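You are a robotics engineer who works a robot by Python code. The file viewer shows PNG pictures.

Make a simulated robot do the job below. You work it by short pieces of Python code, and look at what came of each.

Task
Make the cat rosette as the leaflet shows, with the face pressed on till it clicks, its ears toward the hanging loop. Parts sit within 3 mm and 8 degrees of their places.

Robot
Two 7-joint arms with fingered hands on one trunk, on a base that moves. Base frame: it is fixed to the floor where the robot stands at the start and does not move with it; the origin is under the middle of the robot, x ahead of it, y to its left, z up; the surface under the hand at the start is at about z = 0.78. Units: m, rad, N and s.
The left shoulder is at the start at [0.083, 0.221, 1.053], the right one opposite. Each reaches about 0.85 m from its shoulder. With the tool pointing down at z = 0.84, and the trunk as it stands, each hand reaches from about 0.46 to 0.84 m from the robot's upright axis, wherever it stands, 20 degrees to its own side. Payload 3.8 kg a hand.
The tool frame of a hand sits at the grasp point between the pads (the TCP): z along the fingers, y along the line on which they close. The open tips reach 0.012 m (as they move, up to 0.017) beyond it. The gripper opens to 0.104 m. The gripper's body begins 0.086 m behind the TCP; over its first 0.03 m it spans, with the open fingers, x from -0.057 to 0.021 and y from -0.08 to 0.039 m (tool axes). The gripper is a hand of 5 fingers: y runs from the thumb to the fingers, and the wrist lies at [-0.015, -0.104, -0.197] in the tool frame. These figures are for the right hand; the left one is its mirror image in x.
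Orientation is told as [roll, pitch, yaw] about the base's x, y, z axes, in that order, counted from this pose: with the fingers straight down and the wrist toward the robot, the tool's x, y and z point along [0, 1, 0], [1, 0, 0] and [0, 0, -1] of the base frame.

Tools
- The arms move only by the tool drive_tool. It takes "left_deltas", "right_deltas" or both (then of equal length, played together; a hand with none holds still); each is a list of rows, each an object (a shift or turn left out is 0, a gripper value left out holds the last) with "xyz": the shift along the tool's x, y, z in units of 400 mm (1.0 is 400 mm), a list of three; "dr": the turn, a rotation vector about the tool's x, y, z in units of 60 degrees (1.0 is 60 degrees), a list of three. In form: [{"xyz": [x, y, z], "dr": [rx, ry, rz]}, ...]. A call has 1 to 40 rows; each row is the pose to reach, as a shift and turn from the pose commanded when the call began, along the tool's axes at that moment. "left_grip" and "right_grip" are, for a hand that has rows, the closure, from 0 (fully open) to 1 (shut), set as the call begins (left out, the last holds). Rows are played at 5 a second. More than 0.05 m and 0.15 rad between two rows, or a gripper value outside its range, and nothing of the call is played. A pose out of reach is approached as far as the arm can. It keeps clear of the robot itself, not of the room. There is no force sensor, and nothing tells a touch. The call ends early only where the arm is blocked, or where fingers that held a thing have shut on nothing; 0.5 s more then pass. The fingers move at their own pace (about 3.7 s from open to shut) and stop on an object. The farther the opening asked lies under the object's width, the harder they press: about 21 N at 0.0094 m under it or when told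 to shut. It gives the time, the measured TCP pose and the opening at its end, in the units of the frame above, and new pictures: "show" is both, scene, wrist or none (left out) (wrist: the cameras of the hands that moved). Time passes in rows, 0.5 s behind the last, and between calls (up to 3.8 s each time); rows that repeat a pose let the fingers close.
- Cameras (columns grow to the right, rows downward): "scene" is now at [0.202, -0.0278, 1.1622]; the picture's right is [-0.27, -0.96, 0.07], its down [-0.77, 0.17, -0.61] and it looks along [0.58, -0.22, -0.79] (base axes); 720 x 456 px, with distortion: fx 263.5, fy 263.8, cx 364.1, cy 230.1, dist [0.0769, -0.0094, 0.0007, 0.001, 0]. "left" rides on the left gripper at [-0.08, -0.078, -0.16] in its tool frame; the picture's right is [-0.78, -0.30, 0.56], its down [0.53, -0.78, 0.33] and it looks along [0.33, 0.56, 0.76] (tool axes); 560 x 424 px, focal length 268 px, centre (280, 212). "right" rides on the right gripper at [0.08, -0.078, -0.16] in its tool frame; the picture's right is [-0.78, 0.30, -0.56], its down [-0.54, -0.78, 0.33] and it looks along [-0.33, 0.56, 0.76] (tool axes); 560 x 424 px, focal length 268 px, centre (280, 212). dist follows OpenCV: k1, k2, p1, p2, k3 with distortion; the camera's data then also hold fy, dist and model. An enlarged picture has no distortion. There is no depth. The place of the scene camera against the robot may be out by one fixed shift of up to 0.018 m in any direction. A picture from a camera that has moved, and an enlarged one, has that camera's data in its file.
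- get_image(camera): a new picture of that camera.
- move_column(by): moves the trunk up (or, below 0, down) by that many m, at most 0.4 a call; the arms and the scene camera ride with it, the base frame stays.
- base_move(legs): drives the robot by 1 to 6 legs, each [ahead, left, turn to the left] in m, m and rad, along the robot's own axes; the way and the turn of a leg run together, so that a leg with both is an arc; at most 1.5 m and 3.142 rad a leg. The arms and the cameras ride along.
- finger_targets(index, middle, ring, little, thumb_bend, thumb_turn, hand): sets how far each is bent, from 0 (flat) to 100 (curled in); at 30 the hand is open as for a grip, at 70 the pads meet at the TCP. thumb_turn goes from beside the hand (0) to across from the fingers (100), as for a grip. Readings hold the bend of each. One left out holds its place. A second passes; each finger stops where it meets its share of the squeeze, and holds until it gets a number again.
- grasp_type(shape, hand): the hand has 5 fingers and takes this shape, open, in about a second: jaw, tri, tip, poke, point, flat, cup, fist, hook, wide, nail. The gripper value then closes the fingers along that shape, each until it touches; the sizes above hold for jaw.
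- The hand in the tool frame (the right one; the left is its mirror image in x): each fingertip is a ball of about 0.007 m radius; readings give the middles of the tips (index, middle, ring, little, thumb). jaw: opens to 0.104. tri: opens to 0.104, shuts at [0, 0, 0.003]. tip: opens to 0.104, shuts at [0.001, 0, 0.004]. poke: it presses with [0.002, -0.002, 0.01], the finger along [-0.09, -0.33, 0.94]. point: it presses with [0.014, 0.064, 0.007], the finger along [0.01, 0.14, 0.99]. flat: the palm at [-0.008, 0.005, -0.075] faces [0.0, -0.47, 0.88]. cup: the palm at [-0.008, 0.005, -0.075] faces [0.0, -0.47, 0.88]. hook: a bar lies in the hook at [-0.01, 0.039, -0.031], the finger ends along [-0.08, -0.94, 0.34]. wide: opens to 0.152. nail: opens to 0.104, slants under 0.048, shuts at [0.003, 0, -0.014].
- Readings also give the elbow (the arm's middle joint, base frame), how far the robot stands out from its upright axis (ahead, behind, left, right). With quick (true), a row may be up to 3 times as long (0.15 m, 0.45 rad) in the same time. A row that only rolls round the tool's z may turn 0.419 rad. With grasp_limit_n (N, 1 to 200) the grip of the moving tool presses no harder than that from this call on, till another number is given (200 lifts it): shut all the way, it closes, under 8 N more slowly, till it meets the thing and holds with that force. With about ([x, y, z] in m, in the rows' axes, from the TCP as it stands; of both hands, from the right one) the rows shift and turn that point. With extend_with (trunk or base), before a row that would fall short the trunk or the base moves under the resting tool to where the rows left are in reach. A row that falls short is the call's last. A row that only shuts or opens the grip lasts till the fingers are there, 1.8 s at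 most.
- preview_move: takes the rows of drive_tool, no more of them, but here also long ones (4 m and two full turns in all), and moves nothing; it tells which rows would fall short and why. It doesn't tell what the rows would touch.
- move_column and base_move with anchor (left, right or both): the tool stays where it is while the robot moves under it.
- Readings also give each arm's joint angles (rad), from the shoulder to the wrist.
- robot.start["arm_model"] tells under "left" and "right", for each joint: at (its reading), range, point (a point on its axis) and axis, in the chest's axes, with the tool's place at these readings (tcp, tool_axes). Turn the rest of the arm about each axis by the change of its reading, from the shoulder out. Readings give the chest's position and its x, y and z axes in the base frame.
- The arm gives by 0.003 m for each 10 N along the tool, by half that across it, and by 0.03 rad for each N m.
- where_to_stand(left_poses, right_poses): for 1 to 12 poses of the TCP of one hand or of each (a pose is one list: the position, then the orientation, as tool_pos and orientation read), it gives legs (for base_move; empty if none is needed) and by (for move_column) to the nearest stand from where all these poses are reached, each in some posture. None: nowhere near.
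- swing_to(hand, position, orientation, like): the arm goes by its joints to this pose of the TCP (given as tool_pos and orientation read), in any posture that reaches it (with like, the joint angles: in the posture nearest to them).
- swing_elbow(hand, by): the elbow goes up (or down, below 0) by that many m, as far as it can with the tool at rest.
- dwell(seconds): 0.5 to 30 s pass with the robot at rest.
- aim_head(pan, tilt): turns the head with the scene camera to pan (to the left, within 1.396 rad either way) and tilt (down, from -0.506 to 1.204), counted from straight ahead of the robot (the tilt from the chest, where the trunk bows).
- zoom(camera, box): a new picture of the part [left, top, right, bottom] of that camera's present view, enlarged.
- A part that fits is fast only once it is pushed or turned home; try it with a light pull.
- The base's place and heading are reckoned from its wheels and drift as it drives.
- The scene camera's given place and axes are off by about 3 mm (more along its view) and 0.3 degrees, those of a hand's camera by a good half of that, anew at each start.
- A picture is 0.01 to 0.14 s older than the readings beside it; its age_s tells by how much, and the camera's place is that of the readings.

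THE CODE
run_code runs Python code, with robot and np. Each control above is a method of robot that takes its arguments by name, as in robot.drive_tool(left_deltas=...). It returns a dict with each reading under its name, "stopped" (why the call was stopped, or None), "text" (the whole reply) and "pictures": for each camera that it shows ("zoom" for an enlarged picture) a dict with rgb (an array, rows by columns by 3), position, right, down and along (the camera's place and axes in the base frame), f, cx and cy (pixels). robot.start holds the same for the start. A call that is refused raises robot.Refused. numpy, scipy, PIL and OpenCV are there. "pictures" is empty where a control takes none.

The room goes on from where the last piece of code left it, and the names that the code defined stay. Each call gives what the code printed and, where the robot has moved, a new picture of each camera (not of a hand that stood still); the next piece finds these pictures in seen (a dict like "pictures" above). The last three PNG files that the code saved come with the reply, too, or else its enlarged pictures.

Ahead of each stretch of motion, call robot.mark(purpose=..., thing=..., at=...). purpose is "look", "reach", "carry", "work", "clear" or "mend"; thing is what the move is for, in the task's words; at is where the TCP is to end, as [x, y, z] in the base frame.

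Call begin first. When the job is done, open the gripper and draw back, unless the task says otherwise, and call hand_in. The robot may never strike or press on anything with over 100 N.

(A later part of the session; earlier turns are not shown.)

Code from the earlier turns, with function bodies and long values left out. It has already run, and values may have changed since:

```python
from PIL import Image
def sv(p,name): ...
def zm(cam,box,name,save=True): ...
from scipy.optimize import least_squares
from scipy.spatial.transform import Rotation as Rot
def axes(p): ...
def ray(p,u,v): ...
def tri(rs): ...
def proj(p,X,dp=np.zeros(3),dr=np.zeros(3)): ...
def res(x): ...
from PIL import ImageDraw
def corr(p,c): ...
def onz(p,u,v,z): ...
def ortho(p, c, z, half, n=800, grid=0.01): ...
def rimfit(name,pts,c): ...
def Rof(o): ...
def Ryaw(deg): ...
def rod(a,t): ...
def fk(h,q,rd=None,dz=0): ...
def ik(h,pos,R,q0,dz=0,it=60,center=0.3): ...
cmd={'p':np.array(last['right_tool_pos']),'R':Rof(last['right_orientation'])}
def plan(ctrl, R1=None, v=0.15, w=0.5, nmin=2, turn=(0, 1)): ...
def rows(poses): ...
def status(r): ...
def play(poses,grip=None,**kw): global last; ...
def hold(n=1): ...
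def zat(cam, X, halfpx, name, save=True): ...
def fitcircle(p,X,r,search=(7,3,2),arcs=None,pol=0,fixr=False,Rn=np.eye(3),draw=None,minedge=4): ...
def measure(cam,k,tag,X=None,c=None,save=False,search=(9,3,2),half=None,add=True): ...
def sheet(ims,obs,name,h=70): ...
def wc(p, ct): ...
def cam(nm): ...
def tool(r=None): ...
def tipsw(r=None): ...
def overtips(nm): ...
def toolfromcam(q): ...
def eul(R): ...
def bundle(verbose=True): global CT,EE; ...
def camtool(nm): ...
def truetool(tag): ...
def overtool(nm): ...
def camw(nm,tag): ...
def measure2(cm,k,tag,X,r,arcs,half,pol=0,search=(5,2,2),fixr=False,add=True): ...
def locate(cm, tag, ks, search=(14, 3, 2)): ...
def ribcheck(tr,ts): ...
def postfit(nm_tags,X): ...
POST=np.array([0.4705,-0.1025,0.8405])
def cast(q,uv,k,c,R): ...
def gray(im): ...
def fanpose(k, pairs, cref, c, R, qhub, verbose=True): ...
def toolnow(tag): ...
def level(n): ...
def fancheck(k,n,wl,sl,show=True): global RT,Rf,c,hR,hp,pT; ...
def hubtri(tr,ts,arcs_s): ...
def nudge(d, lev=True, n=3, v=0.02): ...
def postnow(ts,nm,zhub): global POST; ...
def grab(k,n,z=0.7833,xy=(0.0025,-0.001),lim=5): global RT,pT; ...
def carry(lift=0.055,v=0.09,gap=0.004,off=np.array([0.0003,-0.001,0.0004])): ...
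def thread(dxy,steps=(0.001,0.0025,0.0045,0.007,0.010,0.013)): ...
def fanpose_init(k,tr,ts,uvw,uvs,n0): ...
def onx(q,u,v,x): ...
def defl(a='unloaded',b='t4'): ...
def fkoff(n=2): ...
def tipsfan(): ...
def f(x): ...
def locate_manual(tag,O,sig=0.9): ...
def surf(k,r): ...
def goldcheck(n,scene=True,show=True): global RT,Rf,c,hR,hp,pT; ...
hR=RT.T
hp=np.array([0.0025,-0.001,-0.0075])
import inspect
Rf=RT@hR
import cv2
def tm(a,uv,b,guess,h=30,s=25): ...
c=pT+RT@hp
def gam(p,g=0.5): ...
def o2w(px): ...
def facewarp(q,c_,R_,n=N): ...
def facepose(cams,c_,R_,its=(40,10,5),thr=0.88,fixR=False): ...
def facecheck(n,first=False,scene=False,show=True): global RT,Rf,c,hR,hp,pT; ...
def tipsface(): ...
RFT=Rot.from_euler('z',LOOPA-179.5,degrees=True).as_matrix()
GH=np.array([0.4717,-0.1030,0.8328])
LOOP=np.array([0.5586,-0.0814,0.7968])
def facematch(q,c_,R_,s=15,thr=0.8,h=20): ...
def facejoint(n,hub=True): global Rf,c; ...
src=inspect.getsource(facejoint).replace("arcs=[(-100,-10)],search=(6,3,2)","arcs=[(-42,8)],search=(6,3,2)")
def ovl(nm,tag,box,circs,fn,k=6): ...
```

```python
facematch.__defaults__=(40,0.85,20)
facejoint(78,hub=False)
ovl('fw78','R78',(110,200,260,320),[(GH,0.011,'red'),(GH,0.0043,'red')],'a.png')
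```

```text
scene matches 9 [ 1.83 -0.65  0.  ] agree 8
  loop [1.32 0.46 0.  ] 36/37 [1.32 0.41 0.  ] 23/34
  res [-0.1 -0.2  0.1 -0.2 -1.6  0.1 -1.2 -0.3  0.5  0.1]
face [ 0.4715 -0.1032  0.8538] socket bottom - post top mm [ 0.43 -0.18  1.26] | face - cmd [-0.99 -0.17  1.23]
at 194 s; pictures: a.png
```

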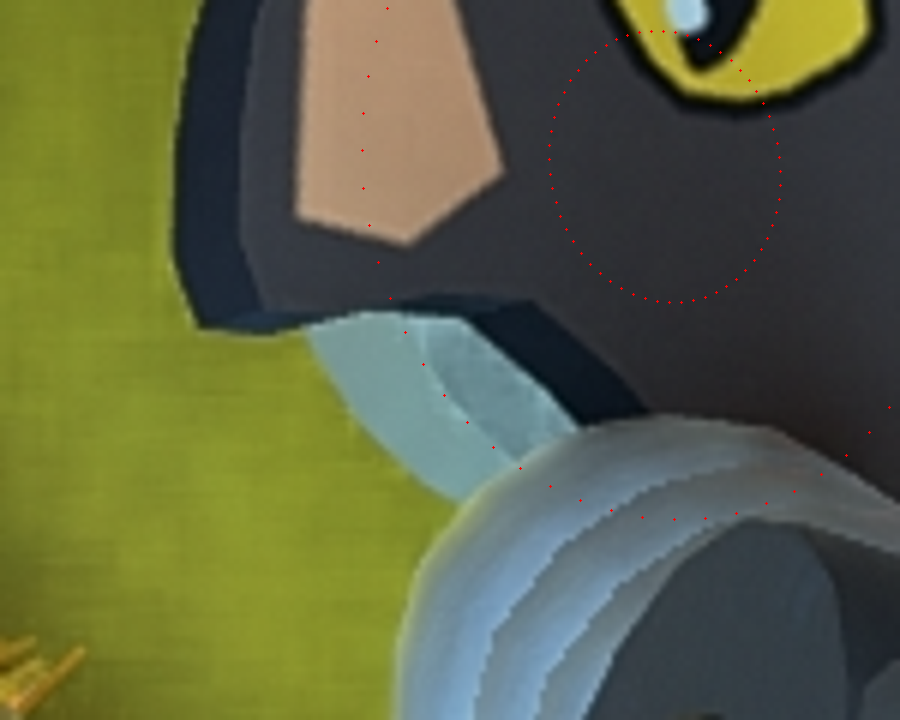

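```python
thread([-0.0003,0.0001],steps=(0.001,0.0022,0.0035,0.0047))
facecheck(79); tipsface(); facejoint(79,hub=False); fkoff(3)
```

```text
t 194.9 stopped None | pos [0.4705, -0.1068, 0.8494] ori deg [  -0.8     0.4  -168.56] meas-cmd mm [ 0.6 -0.   0.3]
 width 0.0263 bend [61.0, 61.0, 100.0, 100.0, 58.0, 100.0] 
 tips [[0.0083, 0.0182, 0.0039], [-0.0085, 0.0187, 0.0036], [-0.0245, -0.0064, -0.0651], [-0.0372, -0.0056, -0.0708], [-0.0003, -0.0234, 0.0036]] 
 q [2.157, 0.386, -2.063, 1.424, -0.784, 1.765, 0.681] chest [0.0438, 0.0007, 1.0656]
  S79_purple [0. 0. 0.] r 11.05 90/90 True
S79 [-0.01 -0.01 -0.01 -0.01  0.02 -0.01] cost 0.0
face centre [ 0.4724 -0.1034  0.8487] euler [   0.02    0.09 -165.6 ] matches [25] res 0.02
in tool mm [-3.3  -3.07  1.3 ] normal [-0.0134 -0.0061 -0.9999] x [ 0.0519  0.9986 -0.0068]
tips in face frame mm [[21.8, 10.4, -2.9], [21.5, -6.4, -2.4], [-20.2, 4.0, -2.2]]
  scene matches 8 [ 1.63 -0.82  0.  ] agree 7
  loop [ 1.61 -0.15  0.  ] 30/37 [ 1.6  -0.13  0.  ] 22/34
  res [ 0.1 -0.2  0.1 -0.1 -1.9  0.5 -0.6  0.   0.7  0.2]
face [ 0.4709 -0.1031  0.8483] socket bottom - post top mm [-0.26 -0.05 -4.16] | face - cmd [-1.4  -0.14  0.49]
192.5 fk-cmd [0.8 1.3 2.4] [  -0.79    0.48 -168.64]
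193.7 fk-cmd [0.7 0.8 2. ] [  -0.67    0.41 -168.55]
194.9 fk-cmd [0.7 0.6 1.3] [  -0.75    0.42 -168.66]
at 195 s; pictures: scene, right, t4.png, t3.png, a.png
```

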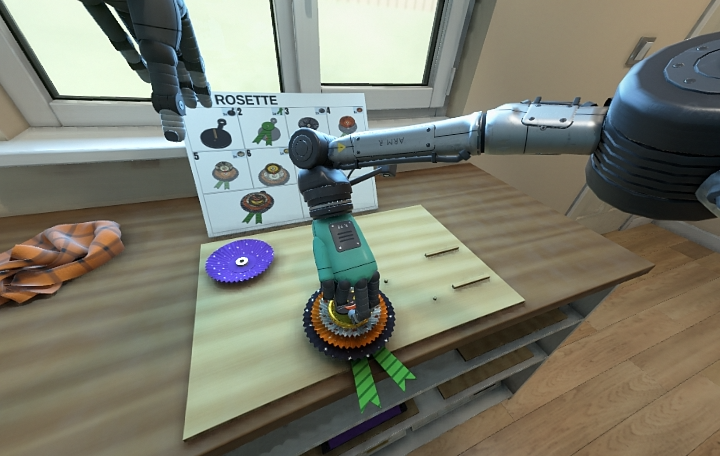

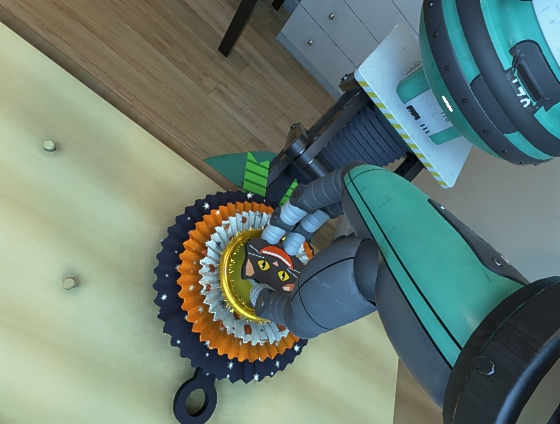

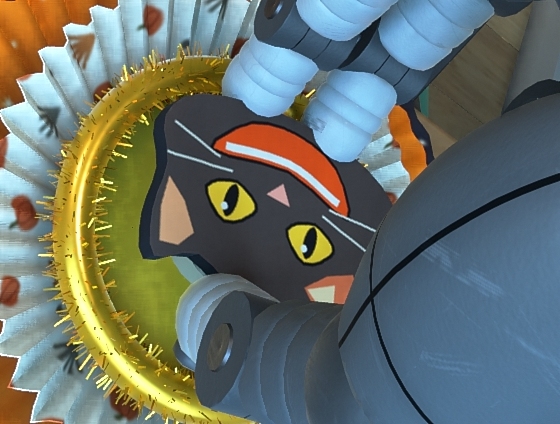

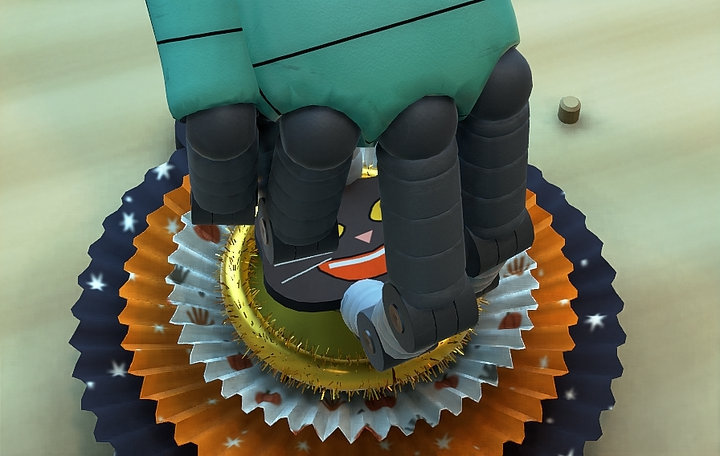

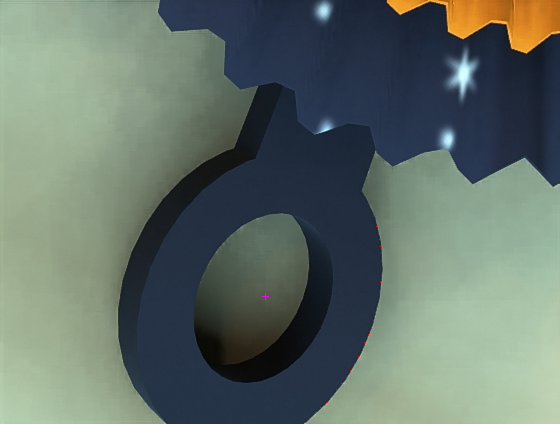

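```python
robot.mark(purpose="work",thing="cat face",at=[float(x) for x in cmd['p']-[0,0,0.004]])
p0=cmd['p'].copy(); R_=cmd['R']; PF0=p0.copy()
play([(p0-[0,0,dz],R_) for dz in (0.0006,0.0015,0.0025,0.0035,0.0045,0.0055)],grip=1.0,grasp_limit_n=18)
facecheck(80); tipsface(); facejoint(80,hub=False); fkoff(2)
```

```text
t 196.3 stopped None | pos [0.4717, -0.1071, 0.846] ori deg [  -0.8     0.4  -168.56] meas-cmd mm [ 1.8 -0.3  2.4]
 width 0.0246 bend [61.0, 61.0, 100.0, 100.0, 58.0, 100.0] 
 tips [[0.0076, 0.0186, 0.0043], [-0.0085, 0.0187, 0.0036], [-0.024, -0.0042, -0.0648], [-0.037, -0.0052, -0.0701], [0.0003, -0.0233, 0.0034]] 
 q [2.15, 0.386, -2.065, 1.422, -0.789, 1.759, 0.677] chest [0.0434, 0.0008, 1.0657]
  S80_purple [ 0.1 -0.1  0. ] r 11.04 90/90 True
S80 [-0.02  0.03 -0.01  0.03  0.03  0.04] cost 0.0
face centre [ 0.4731 -0.1028  0.8459] euler [  -0.18    0.07 -165.48] matches [25] res 0.03
in tool mm [-4.07 -2.78  0.54] normal [-0.0109 -0.0066 -0.9999] x [ 0.0543  0.9985 -0.0072]
tips in face frame mm [[22.0, 10.5, -4.0], [21.2, -5.6, -3.2], [-20.3, 5.5, -2.8]]
  scene matches 6 [ 2.84 -0.66  0.  ] agree 6
  loop [1.98 0.66 0.  ] 29/37 [1.98 0.64 0.  ] 22/34
  res [ 0.2  0.3 -0.5 -0.8 -2.6 -0.2 -1.6 -0.1  0.3  0.7]
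face [ 0.4711 -0.1031  0.8448] socket bottom - post top mm [ 0.01 -0.04 -7.68] | face - cmd [-0.68 -0.86  1.7 ]
194.9 fk-cmd [0.7 0.6 1.3] [  -0.75    0.42 -168.66]
196.3 fk-cmd [0.9 0.3 3.2] [  -0.84    0.49 -168.66]
at 196 s; pictures: scene, right, t4.png, t3.png, a.png
```

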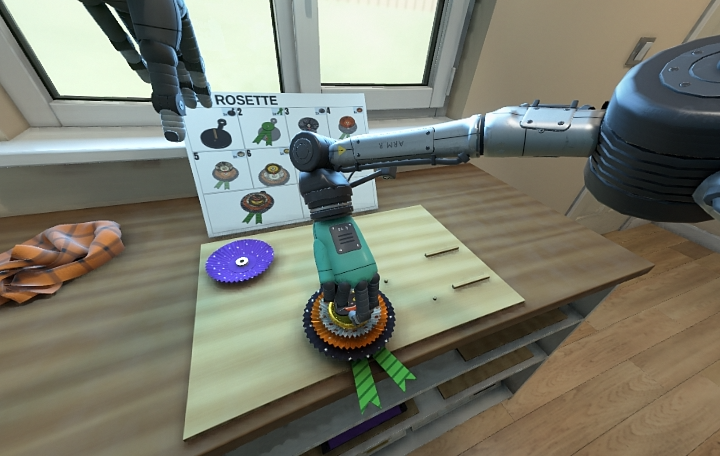

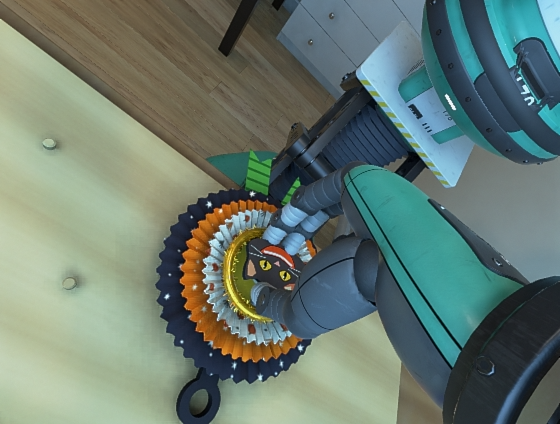

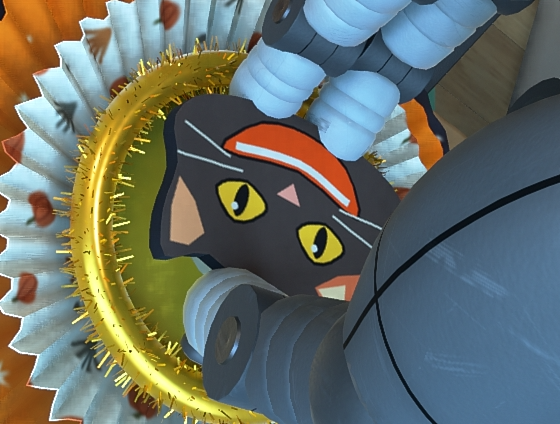

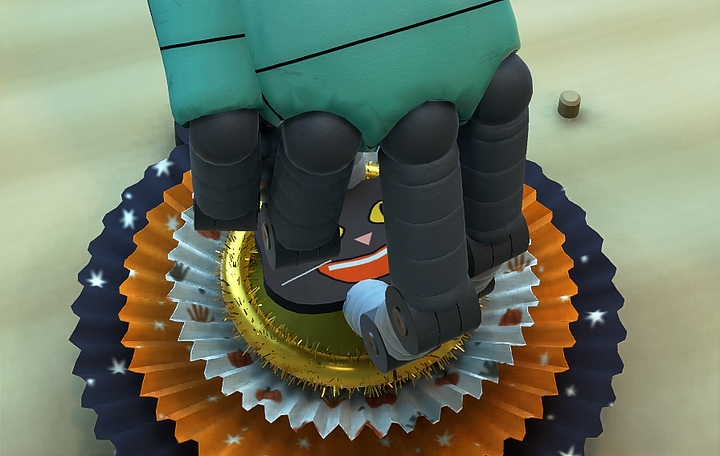

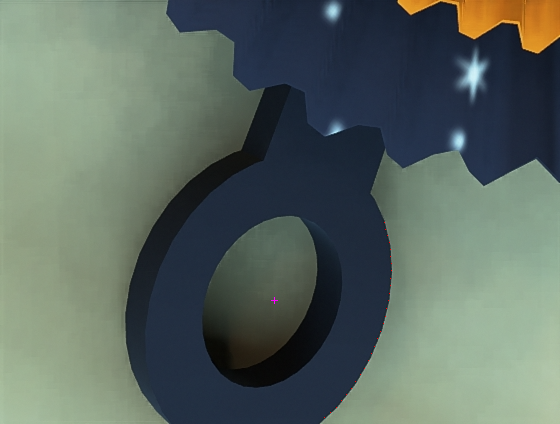

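```python
def rosshift(n,refn='ros_S72',reft='S72'):
    # height change of the black fan's stars as the scene camera sees them
    A=camw(refn,reft); B=camw('fs%d'%n,'S%d'%n); out=[]
    for uv in [(97,258),(128,196),(594,296),(568,435),(121,384),(163,146),(198,291),(512,295)]:
        X=onz(A,*uv,0.812); g=proj(B,X)
        try: m=tm(refn,np.array(uv,float),'fs%d'%n,g,h=10 if uv[1]>420 else 16,s=9 if uv[1]>420 else 16); out.append(m-g)
        except Exception as e: pass
    print('rosette shift px',np.round(out,1).tolist(),' 1 mm up =',(proj(B,X+[0,0,0.001])-g).round(2))
rosshift(79); rosshift(80)
robot.mark(purpose="work",thing="cat face",at=[float(x) for x in cmd['p']+[0,0,0.005]])
p0=cmd['p'].copy(); R_=cmd['R']
play([(p0+[0,0,dz],R_) for dz in (0.0012,0.0027,0.004,0.005)])
facecheck(81); tipsface(); fkoff(2); rosshift(81)
```

```text
rosette shift px [[-0.0, 0.0], [-0.0, -0.1], [-0.0, -0.0], [1.4, -0.3], [-0.1, -0.0], [-0.1, -0.1], [0.3, 0.1]]  1 mm up = [ 0.37 -2.2 ]
rosette shift px [[-0.0, 3.0], [-0.3, 2.5], [0.6, 2.4], [1.7, 2.2], [-0.4, 2.3], [0.1, 3.0], [1.0, 2.5]]  1 mm up = [ 0.37 -2.2 ]
t 197.5 stopped None | pos [0.4703, -0.108, 0.8487] ori deg [  -0.8     0.4  -168.56] meas-cmd mm [ 0.4 -1.2  0.1]
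 width 0.0246 bend [61.0, 61.0, 100.0, 100.0, 58.0, 100.0] 
 tips [[0.0076, 0.0186, 0.0043], [-0.0085, 0.0187, 0.0036], [-0.024, -0.0042, -0.0648], [-0.037, -0.0052, -0.0701], [0.0003, -0.0233, 0.0034]] 
 q [2.155, 0.387, -2.063, 1.428, -0.787, 1.763, 0.681] chest [0.0438, 0.0007, 1.0655]
  S81_purple [0. 0. 0.] r 11.04 90/90 True
S81 [-0.01 -0.01 -0.01 -0.01  0.02 -0.01] cost 0.0
face centre [ 0.4714 -0.1037  0.8481] euler [  -1.39    0.7  -165.52] matches [24] res 0.02
in tool mm [-4.09 -2.68  1.19] normal [ 0.0122  0.0035 -0.9999] x [0.0531 0.9986 0.0041]
tips in face frame mm [[21.9, 10.6, -2.9], [21.1, -5.5, -2.4], [-20.3, 5.5, -2.2]]
196.3 fk-cmd [0.9 0.3 3.2] [  -0.84    0.49 -168.66]
197.5 fk-cmd [-0.1  0.4  0.3] [  -0.72    0.4  -168.5 ]
rosette shift px [[-3.1, -3.6], [-2.7, -3.6], [-1.1, 3.7], [-2.6, -2.1], [-2.9, -3.4], [-0.9, -1.9], [1.0, 2.6]]  1 mm up = [ 0.37 -2.2 ]
at 197 s; pictures: scene, t4.png, t3.png
```

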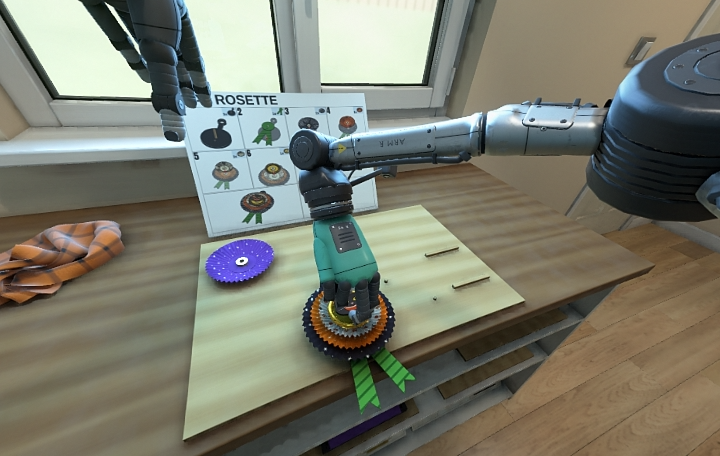

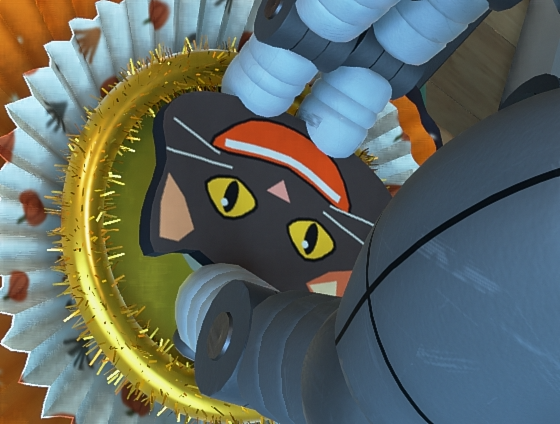

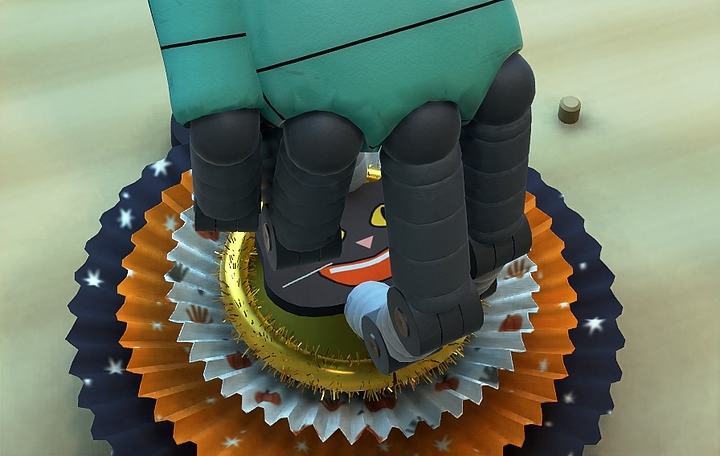

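```python
def zfan(X):
    r=np.linalg.norm(X[:2]-POST[:2]); return 0.830 if r<0.034 else 0.827 if r<0.046 else 0.820 if r<0.061 else 0.812
def rosfeat(nm,tag):
    q=camw(nm,tag); g=cv2.cvtColor(q['rgb'],cv2.COLOR_RGB2GRAY)
    P=cv2.goodFeaturesToTrack(g,600,0.03,7)[:,0]+0.5; out=[]
    for uv in P:
        X=onz(q,*uv,0.818); X=onz(q,*uv,zfan(X)); r=np.linalg.norm(X[:2]-POST[:2]); a=np.degrees(np.arctan2(*(X-POST)[1::-1]))%360
        if not 0.036<r<0.075: continue
        if tag[0]=='R' and not (190<a<350): continue
        if tag[0]=='S' and not (75<a<235): continue
        out.append((uv,X))
    return out
FR=rosfeat('R79_w','R79'); FS=rosfeat('fs79','S79'); print(len(FR),len(FS))
def track(F,a,b,tb):
    q=camw(b,tb); out=[]
    for uv,X in F:
        try: out.append((X,tm(a,uv,b,proj(q,X),h=9,s=10)))
        except Exception: pass
    return np.array([o[0] for o in out]),np.array([o[1] for o in out])
def facerel(n):
    tr,ts='R%d'%n,'S%d'%n
    XR,UR=track(FR,'R79_w',tr+'_w',tr); XS,US=track(FS,'fs79','fs%d'%n,ts)
    q0=camw('fw%d'%n,tr); qt=camtool('fw%d'%n); R=axes(q0)@axes(qt).T; p=q0['position']-R@qt['position']
    c_,R_=facepose([q0],p+R@hp,R@hR); cc=axes(q0).T@(c_-q0['position']); Rc=axes(q0).T@R_
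    sc=camw('fs%d'%n,ts); us=facematch(sc,c_,R_); mu=EE[tr].copy()
    def mv(e,X): return POST+e[:3]+(X-POST)@Rot.from_rotvec(e[3:]).as_matrix().T
    def f(e):
        EE[tr]=e[6:]; q=camw('fw%d'%n,tr)
        return np.concatenate([(proj(camw(tr+'_w',tr),mv(e[:6],XR))-UR).ravel()/0.15,(proj(sc,mv(e[:6],XS))-US).ravel()/0.2]+[(proj(sc,q['position']+axes(q)@cc)-us)/1.5]*20+[(e[6:]-mu)/np.array([0.002]*3+[0.0015]*3)])
    s=least_squares(f,np.r_[np.zeros(6),mu]+1e-6,x_scale=0.001,loss='soft_l1'); s=least_squares(f,s.x,x_scale=0.001,loss='cauchy'); EE[tr]=s.x[6:]; q=camw('fw%d'%n,tr); cw=q['position']+axes(q)@cc; Rw=axes(q)@Rc
    Rr=Rot.from_rotvec(s.x[3:6]).as_matrix(); cr=POST+Rr.T@(cw-POST-s.x[:3])
    print(n,'rosette moved mm',(s.x[:3]*1000).round(2),'deg',np.degrees(s.x[3:6]).round(2),'| face in rosette frame',(cr*1000).round(2),Rot.from_matrix(Rr.T@Rw).as_euler('xyz',degrees=True).round(2),'res',np.median(abs(s.fun)).round(2))
for n in (77,78,79,80,81): facerel(n)
```

```text
165 129
face centre [ 0.4696 -0.103   0.8611] euler [  -0.04   -0.01 -165.55] matches [25] res 0.01
  scene matches 9 [-0.04 -0.01  0.  ] agree 8
77 rosette moved mm [ 0.06 -0.01 -0.02] deg [-0.01 -0.05  0.02] | face in rosette frame [ 469.64 -102.99  861.37] [  -0.12   -0.26 -165.53] res 0.65
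face centre [ 0.4715 -0.1032  0.8538] euler [   0.02   -0.01 -165.58] matches [25] res 0.02
  scene matches 9 [ 0.04 -0.03  0.  ] agree 8
78 rosette moved mm [-0.08  0.02  0.1 ] deg [-0.07 -0.01 -0.03] | face in rosette frame [ 471.55 -103.16  853.7 ] [  -0.03   -0.06 -165.59] res 0.52
face centre [ 0.4709 -0.1031  0.8483] euler [   0.01    0.03 -165.58] matches [25] res 0.01
  scene matches 8 [ 0.02 -0.03  0.  ] agree 7
79 rosette moved mm [-0.  0.  0.] deg [-0.   -0.01  0.  ] | face in rosette frame [ 470.85 -103.07  848.34] [   0.01    0.03 -165.58] res 0.06
face centre [ 0.4711 -0.1031  0.8448] euler [  -0.18    0.04 -165.42] matches [25] res 0.03
  scene matches 6 [ 0.15 -0.01  0.  ] agree 6
80 rosette moved mm [-0.96  0.06  0.14] deg [ 0.05 -0.02  0.11] | face in rosette frame [ 471.13 -103.01  845.35] [  -0.07    0.02 -165.56] res 0.54
face centre [ 0.4714 -0.1037  0.8481] euler [  -1.39    0.7  -165.52] matches [24] res 0.02
  scene matches 6 [ 1.85 -1.27  0.  ] agree 6
81 rosette moved mm [-1.33 -0.05  1.68] deg [ 1.47 -0.36  0.13] | face in rosette frame [ 471.22 -102.93  845.54] [  -0.2     0.07 -165.69] res 0.67
at 197 s; pictures: none, as the robot has not moved
```

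```python
robot.mark(purpose="work",thing="cat face",at=[float(x) for x in PF0-[0,0,0.004]])
R_=cmd['R']
play([(PF0-[0,0,dz],R_) for dz in (0.0015,0.003,0.0045,0.006,0.0072,0.0077)])
facecheck(82); tipsface(); fkoff(2); facerel(82)
```

```text
t 198.8 stopped None | pos [0.471, -0.1062, 0.8449] ori deg [  -0.8     0.4  -168.56] meas-cmd mm [1.1 0.6 3.5]
 width 0.0246 bend [61.0, 61.0, 100.0, 100.0, 58.0, 100.0] 
 tips [[0.0076, 0.0186, 0.0043], [-0.0085, 0.0187, 0.0036], [-0.024, -0.0042, -0.0648], [-0.037, -0.0052, -0.0701], [0.0003, -0.0233, 0.0034]] 
 q [2.147, 0.384, -2.063, 1.421, -0.791, 1.761, 0.679] chest [0.042, -0.0001, 1.0654]
  S82_purple [ 0. -0.  0.] r 11.03 90/90 True
S82 [-0.01  0.01 -0.    0.01  0.01  0.02] cost 0.0
face centre [ 0.4725 -0.1024  0.8449] euler [  -0.09    0.05 -165.39] matches [25] res 0.03
in tool mm [-4.14 -2.71  0.18] normal [-0.0117 -0.0069 -0.9999] x [ 0.0548  0.9985 -0.0076]
tips in face frame mm [[21.9, 10.5, -4.4], [21.1, -5.6, -3.5], [-20.3, 5.5, -3.1]]
197.5 fk-cmd [-0.1  0.4  0.3] [  -0.72    0.4  -168.5 ]
198.8 fk-cmd [-0.8 -0.2  4.7] [  -0.72    0.4  -168.59]
face centre [ 0.4726 -0.1024  0.845 ] euler [  -0.07    0.12 -165.39] matches [25] res 0.03
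  scene matches 6 [1.92 0.01 0.  ] agree 6
82 rosette moved mm [-1.1   0.22 -0.  ] deg [ 0.03 -0.08  0.18] | face in rosette frame [ 471.2  -102.99  845.4 ] [  -0.04    0.06 -165.61] res 0.54
at 199 s; pictures: scene, t4.png, t3.png
```

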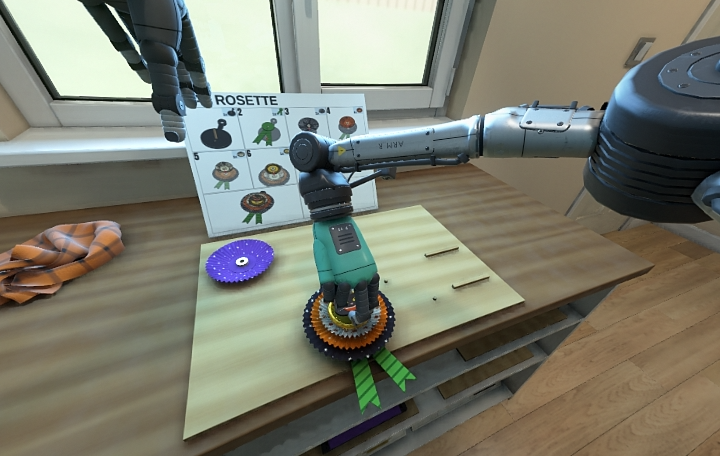

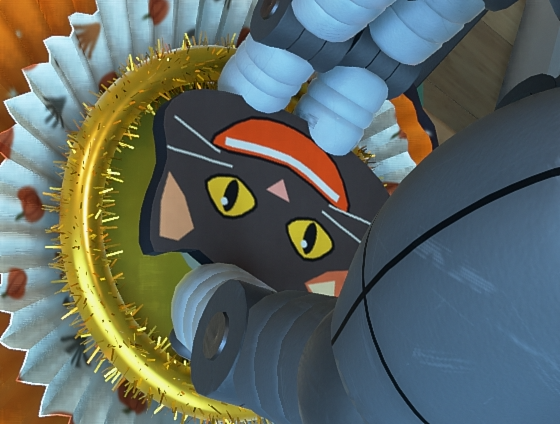

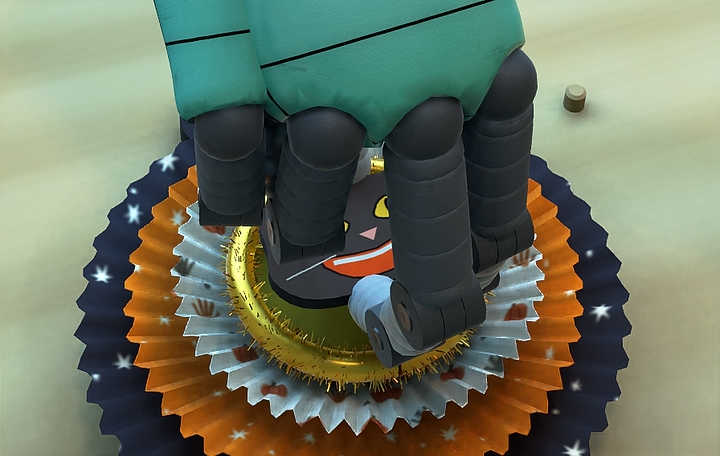

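```python
END=np.array([0.50,-0.25,0.925])
robot.mark(purpose="clear",thing="cat face",at=[float(x) for x in END])
R_=cmd['R']
play([(PF0-[0,0,dz],R_) for dz in (0.0055,0.0032)])
pl=hold(3)+plan([cmd['p']+[0,0,0.045],[0.48,-0.16,0.915],END],Ryaw(-150),v=0.08,turn=(0.25,1))
pv=robot.preview_move(right_deltas=rows(pl))['text']; print(pv[:300]); assert pv.startswith('every')
play(pl,grip=0.35)
locate('scene','S83',['purple']); zat('scene',POST+[-0.02,0,-0.02],95,'fin_s',True); zat('left',POST+[-0.01,0,-0.03],110,'fin_l',True); zat('right',POST,70,'fin_r',True)
```

```text
t 199.7 stopped None | pos [0.47, -0.1066, 0.8465] ori deg [  -0.69    0.4  -168.56] meas-cmd mm [0.1 0.2 0.6]
 width 0.0248 bend [61.0, 61.0, 100.0, 100.0, 58.0, 100.0] 
 tips [[0.0076, 0.0186, 0.0043], [-0.0085, 0.0187, 0.0036], [-0.024, -0.0042, -0.0648], [-0.037, -0.0052, -0.0701], [0.0003, -0.0233, 0.0034]] 
 q [2.15, 0.384, -2.061, 1.422, -0.789, 1.763, 0.682] chest [0.0433, -0.0002, 1.0651]
every row is in reach
right fingertips at the last pose, as now bent (base frame): [[0.489, -0.266, 0.922], [0.48, -0.252, 0.922], [0.492, -0.227, 0.991], [0.487, -0.216, 0.996], [0.521, -0.239, 0.923]]
t 204.4 stopped None | pos [0.5008, -0.2504, 0.9242] ori deg [   0.     -0.34 -150.17] meas-cmd mm [ 0.8 -0.4 -0.8]
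 width 0.0685 bend [44.0, 44.0, 95.0, 96.0, 44.0, 99.0] 
 tips [[0.0094, 0.0405, 0.0036], [-0.0091, 0.04, 0.0043], [-0.0251, -0.0072, -0.055], [-0.0366, -0.0076, -0.0618], [-0.0005, -0.0424, 0.0032]] 
 q [2.365, 0.579, -2.183, 1.421, -0.988, 2.018, 0.143] chest [0.0433, -0.0003, 1.0649]
  S83_purple [-0.  0.  0.] r 11.03 90/90 True
S83 [ 0.01 -0.02  0.01 -0.02 -0.02 -0.03] cost 0.0
at 204 s; pictures: scene, right, fin_s.png, fin_l.png, fin_r.png
```

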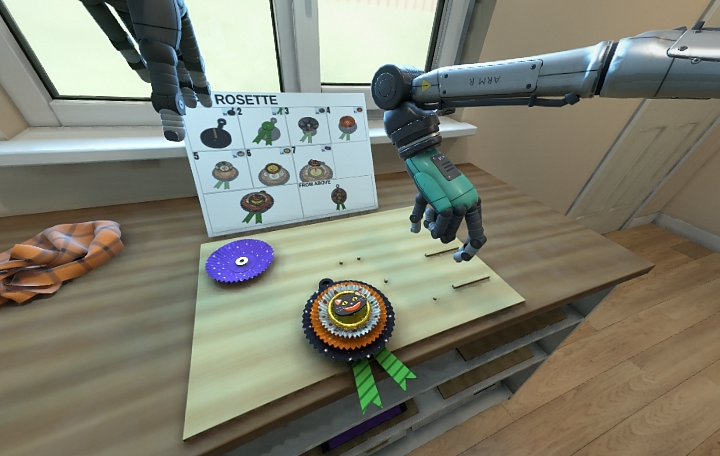

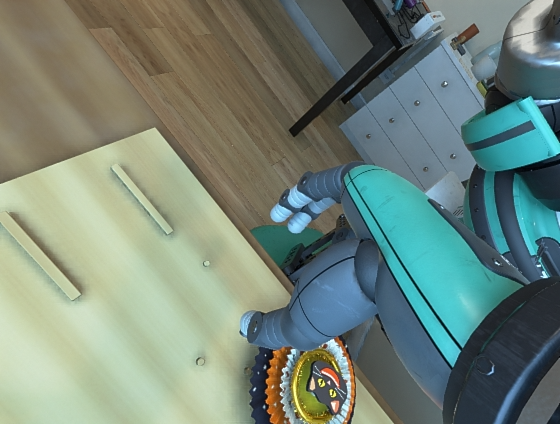

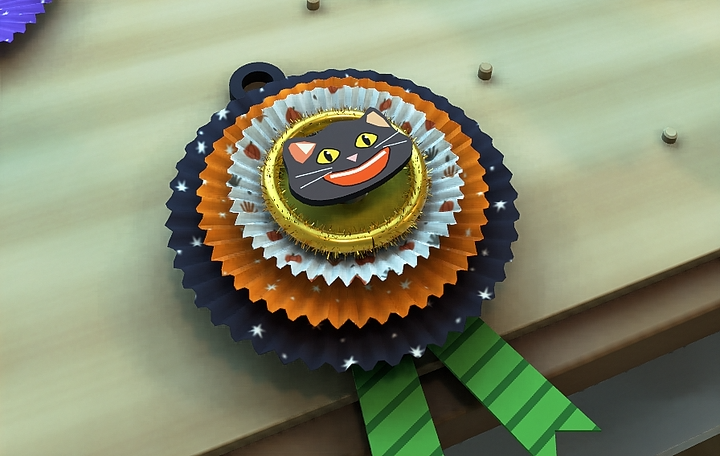

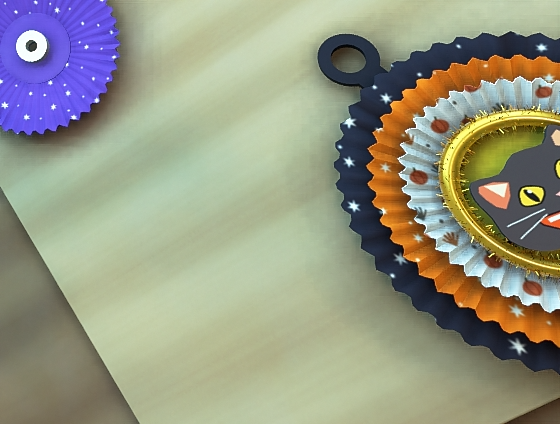

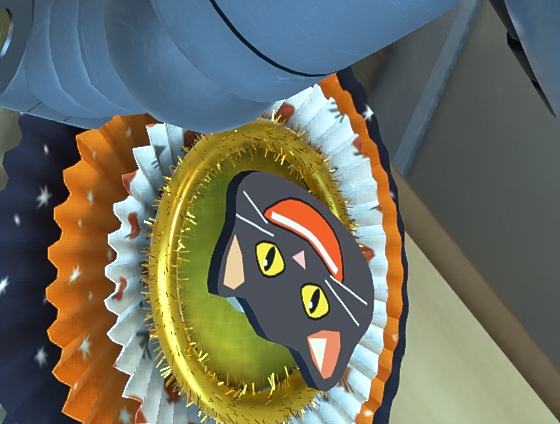

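```python
pT,RT=toolnow('R83'); zat('scene',POST,60,'fs83',False); sc=camw('fs83','S83')
c0=np.array([0.470,-0.1028,0.8453])
cF,RF=facepose([sc,camw('fin_r','R83')],c0,RFT,thr=0.8)
lp=fitcircle(sc,LOOP,0.014,arcs=[(-60,60)],pol=1,search=(12,3,2),fixr=True)
print('loop',lp[0],lp[3],'dist',np.linalg.norm((lp[0]-cF)[:2]),'loop dir',np.degrees(np.arctan2(*(lp[0]-cF)[1::-1])),'ears',np.degrees(np.arctan2(RF[1,0],RF[0,0]))+179.5)
zm('scene',[185,95,375,215],'leafA',True); zm('scene',[225,170,355,252],'leafB',True)
```

```text
face centre [ 0.4711 -0.102   0.8446] euler [  -0.08   -0.05 -164.45] matches [27, 30] res 0.19
loop [ 0.5571 -0.0785  0.7968] 40/40 dist 0.0891406731941061 loop dir 15.257065407786902 ears 15.053735084407379
at 204 s; pictures: leafA.png, leafB.png
```

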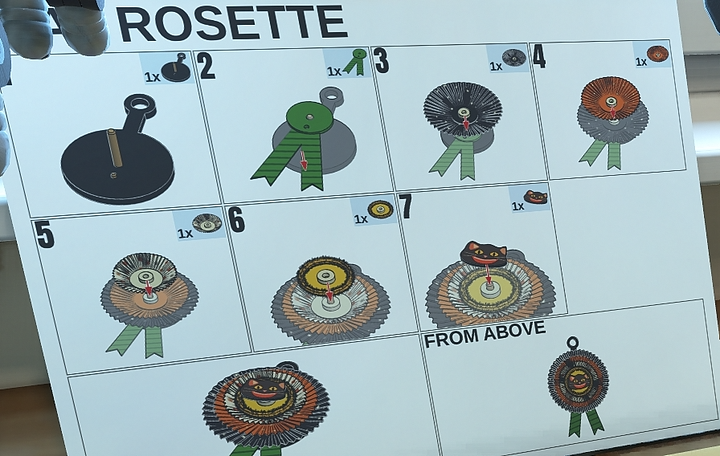

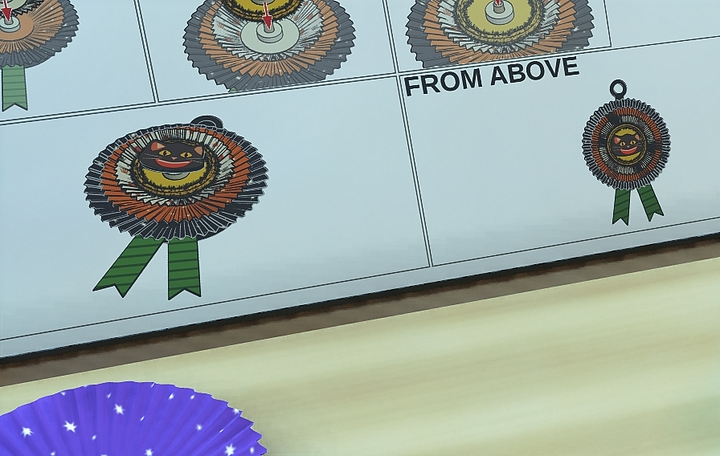

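Request:
hand_in()

```text
Handed in.
```

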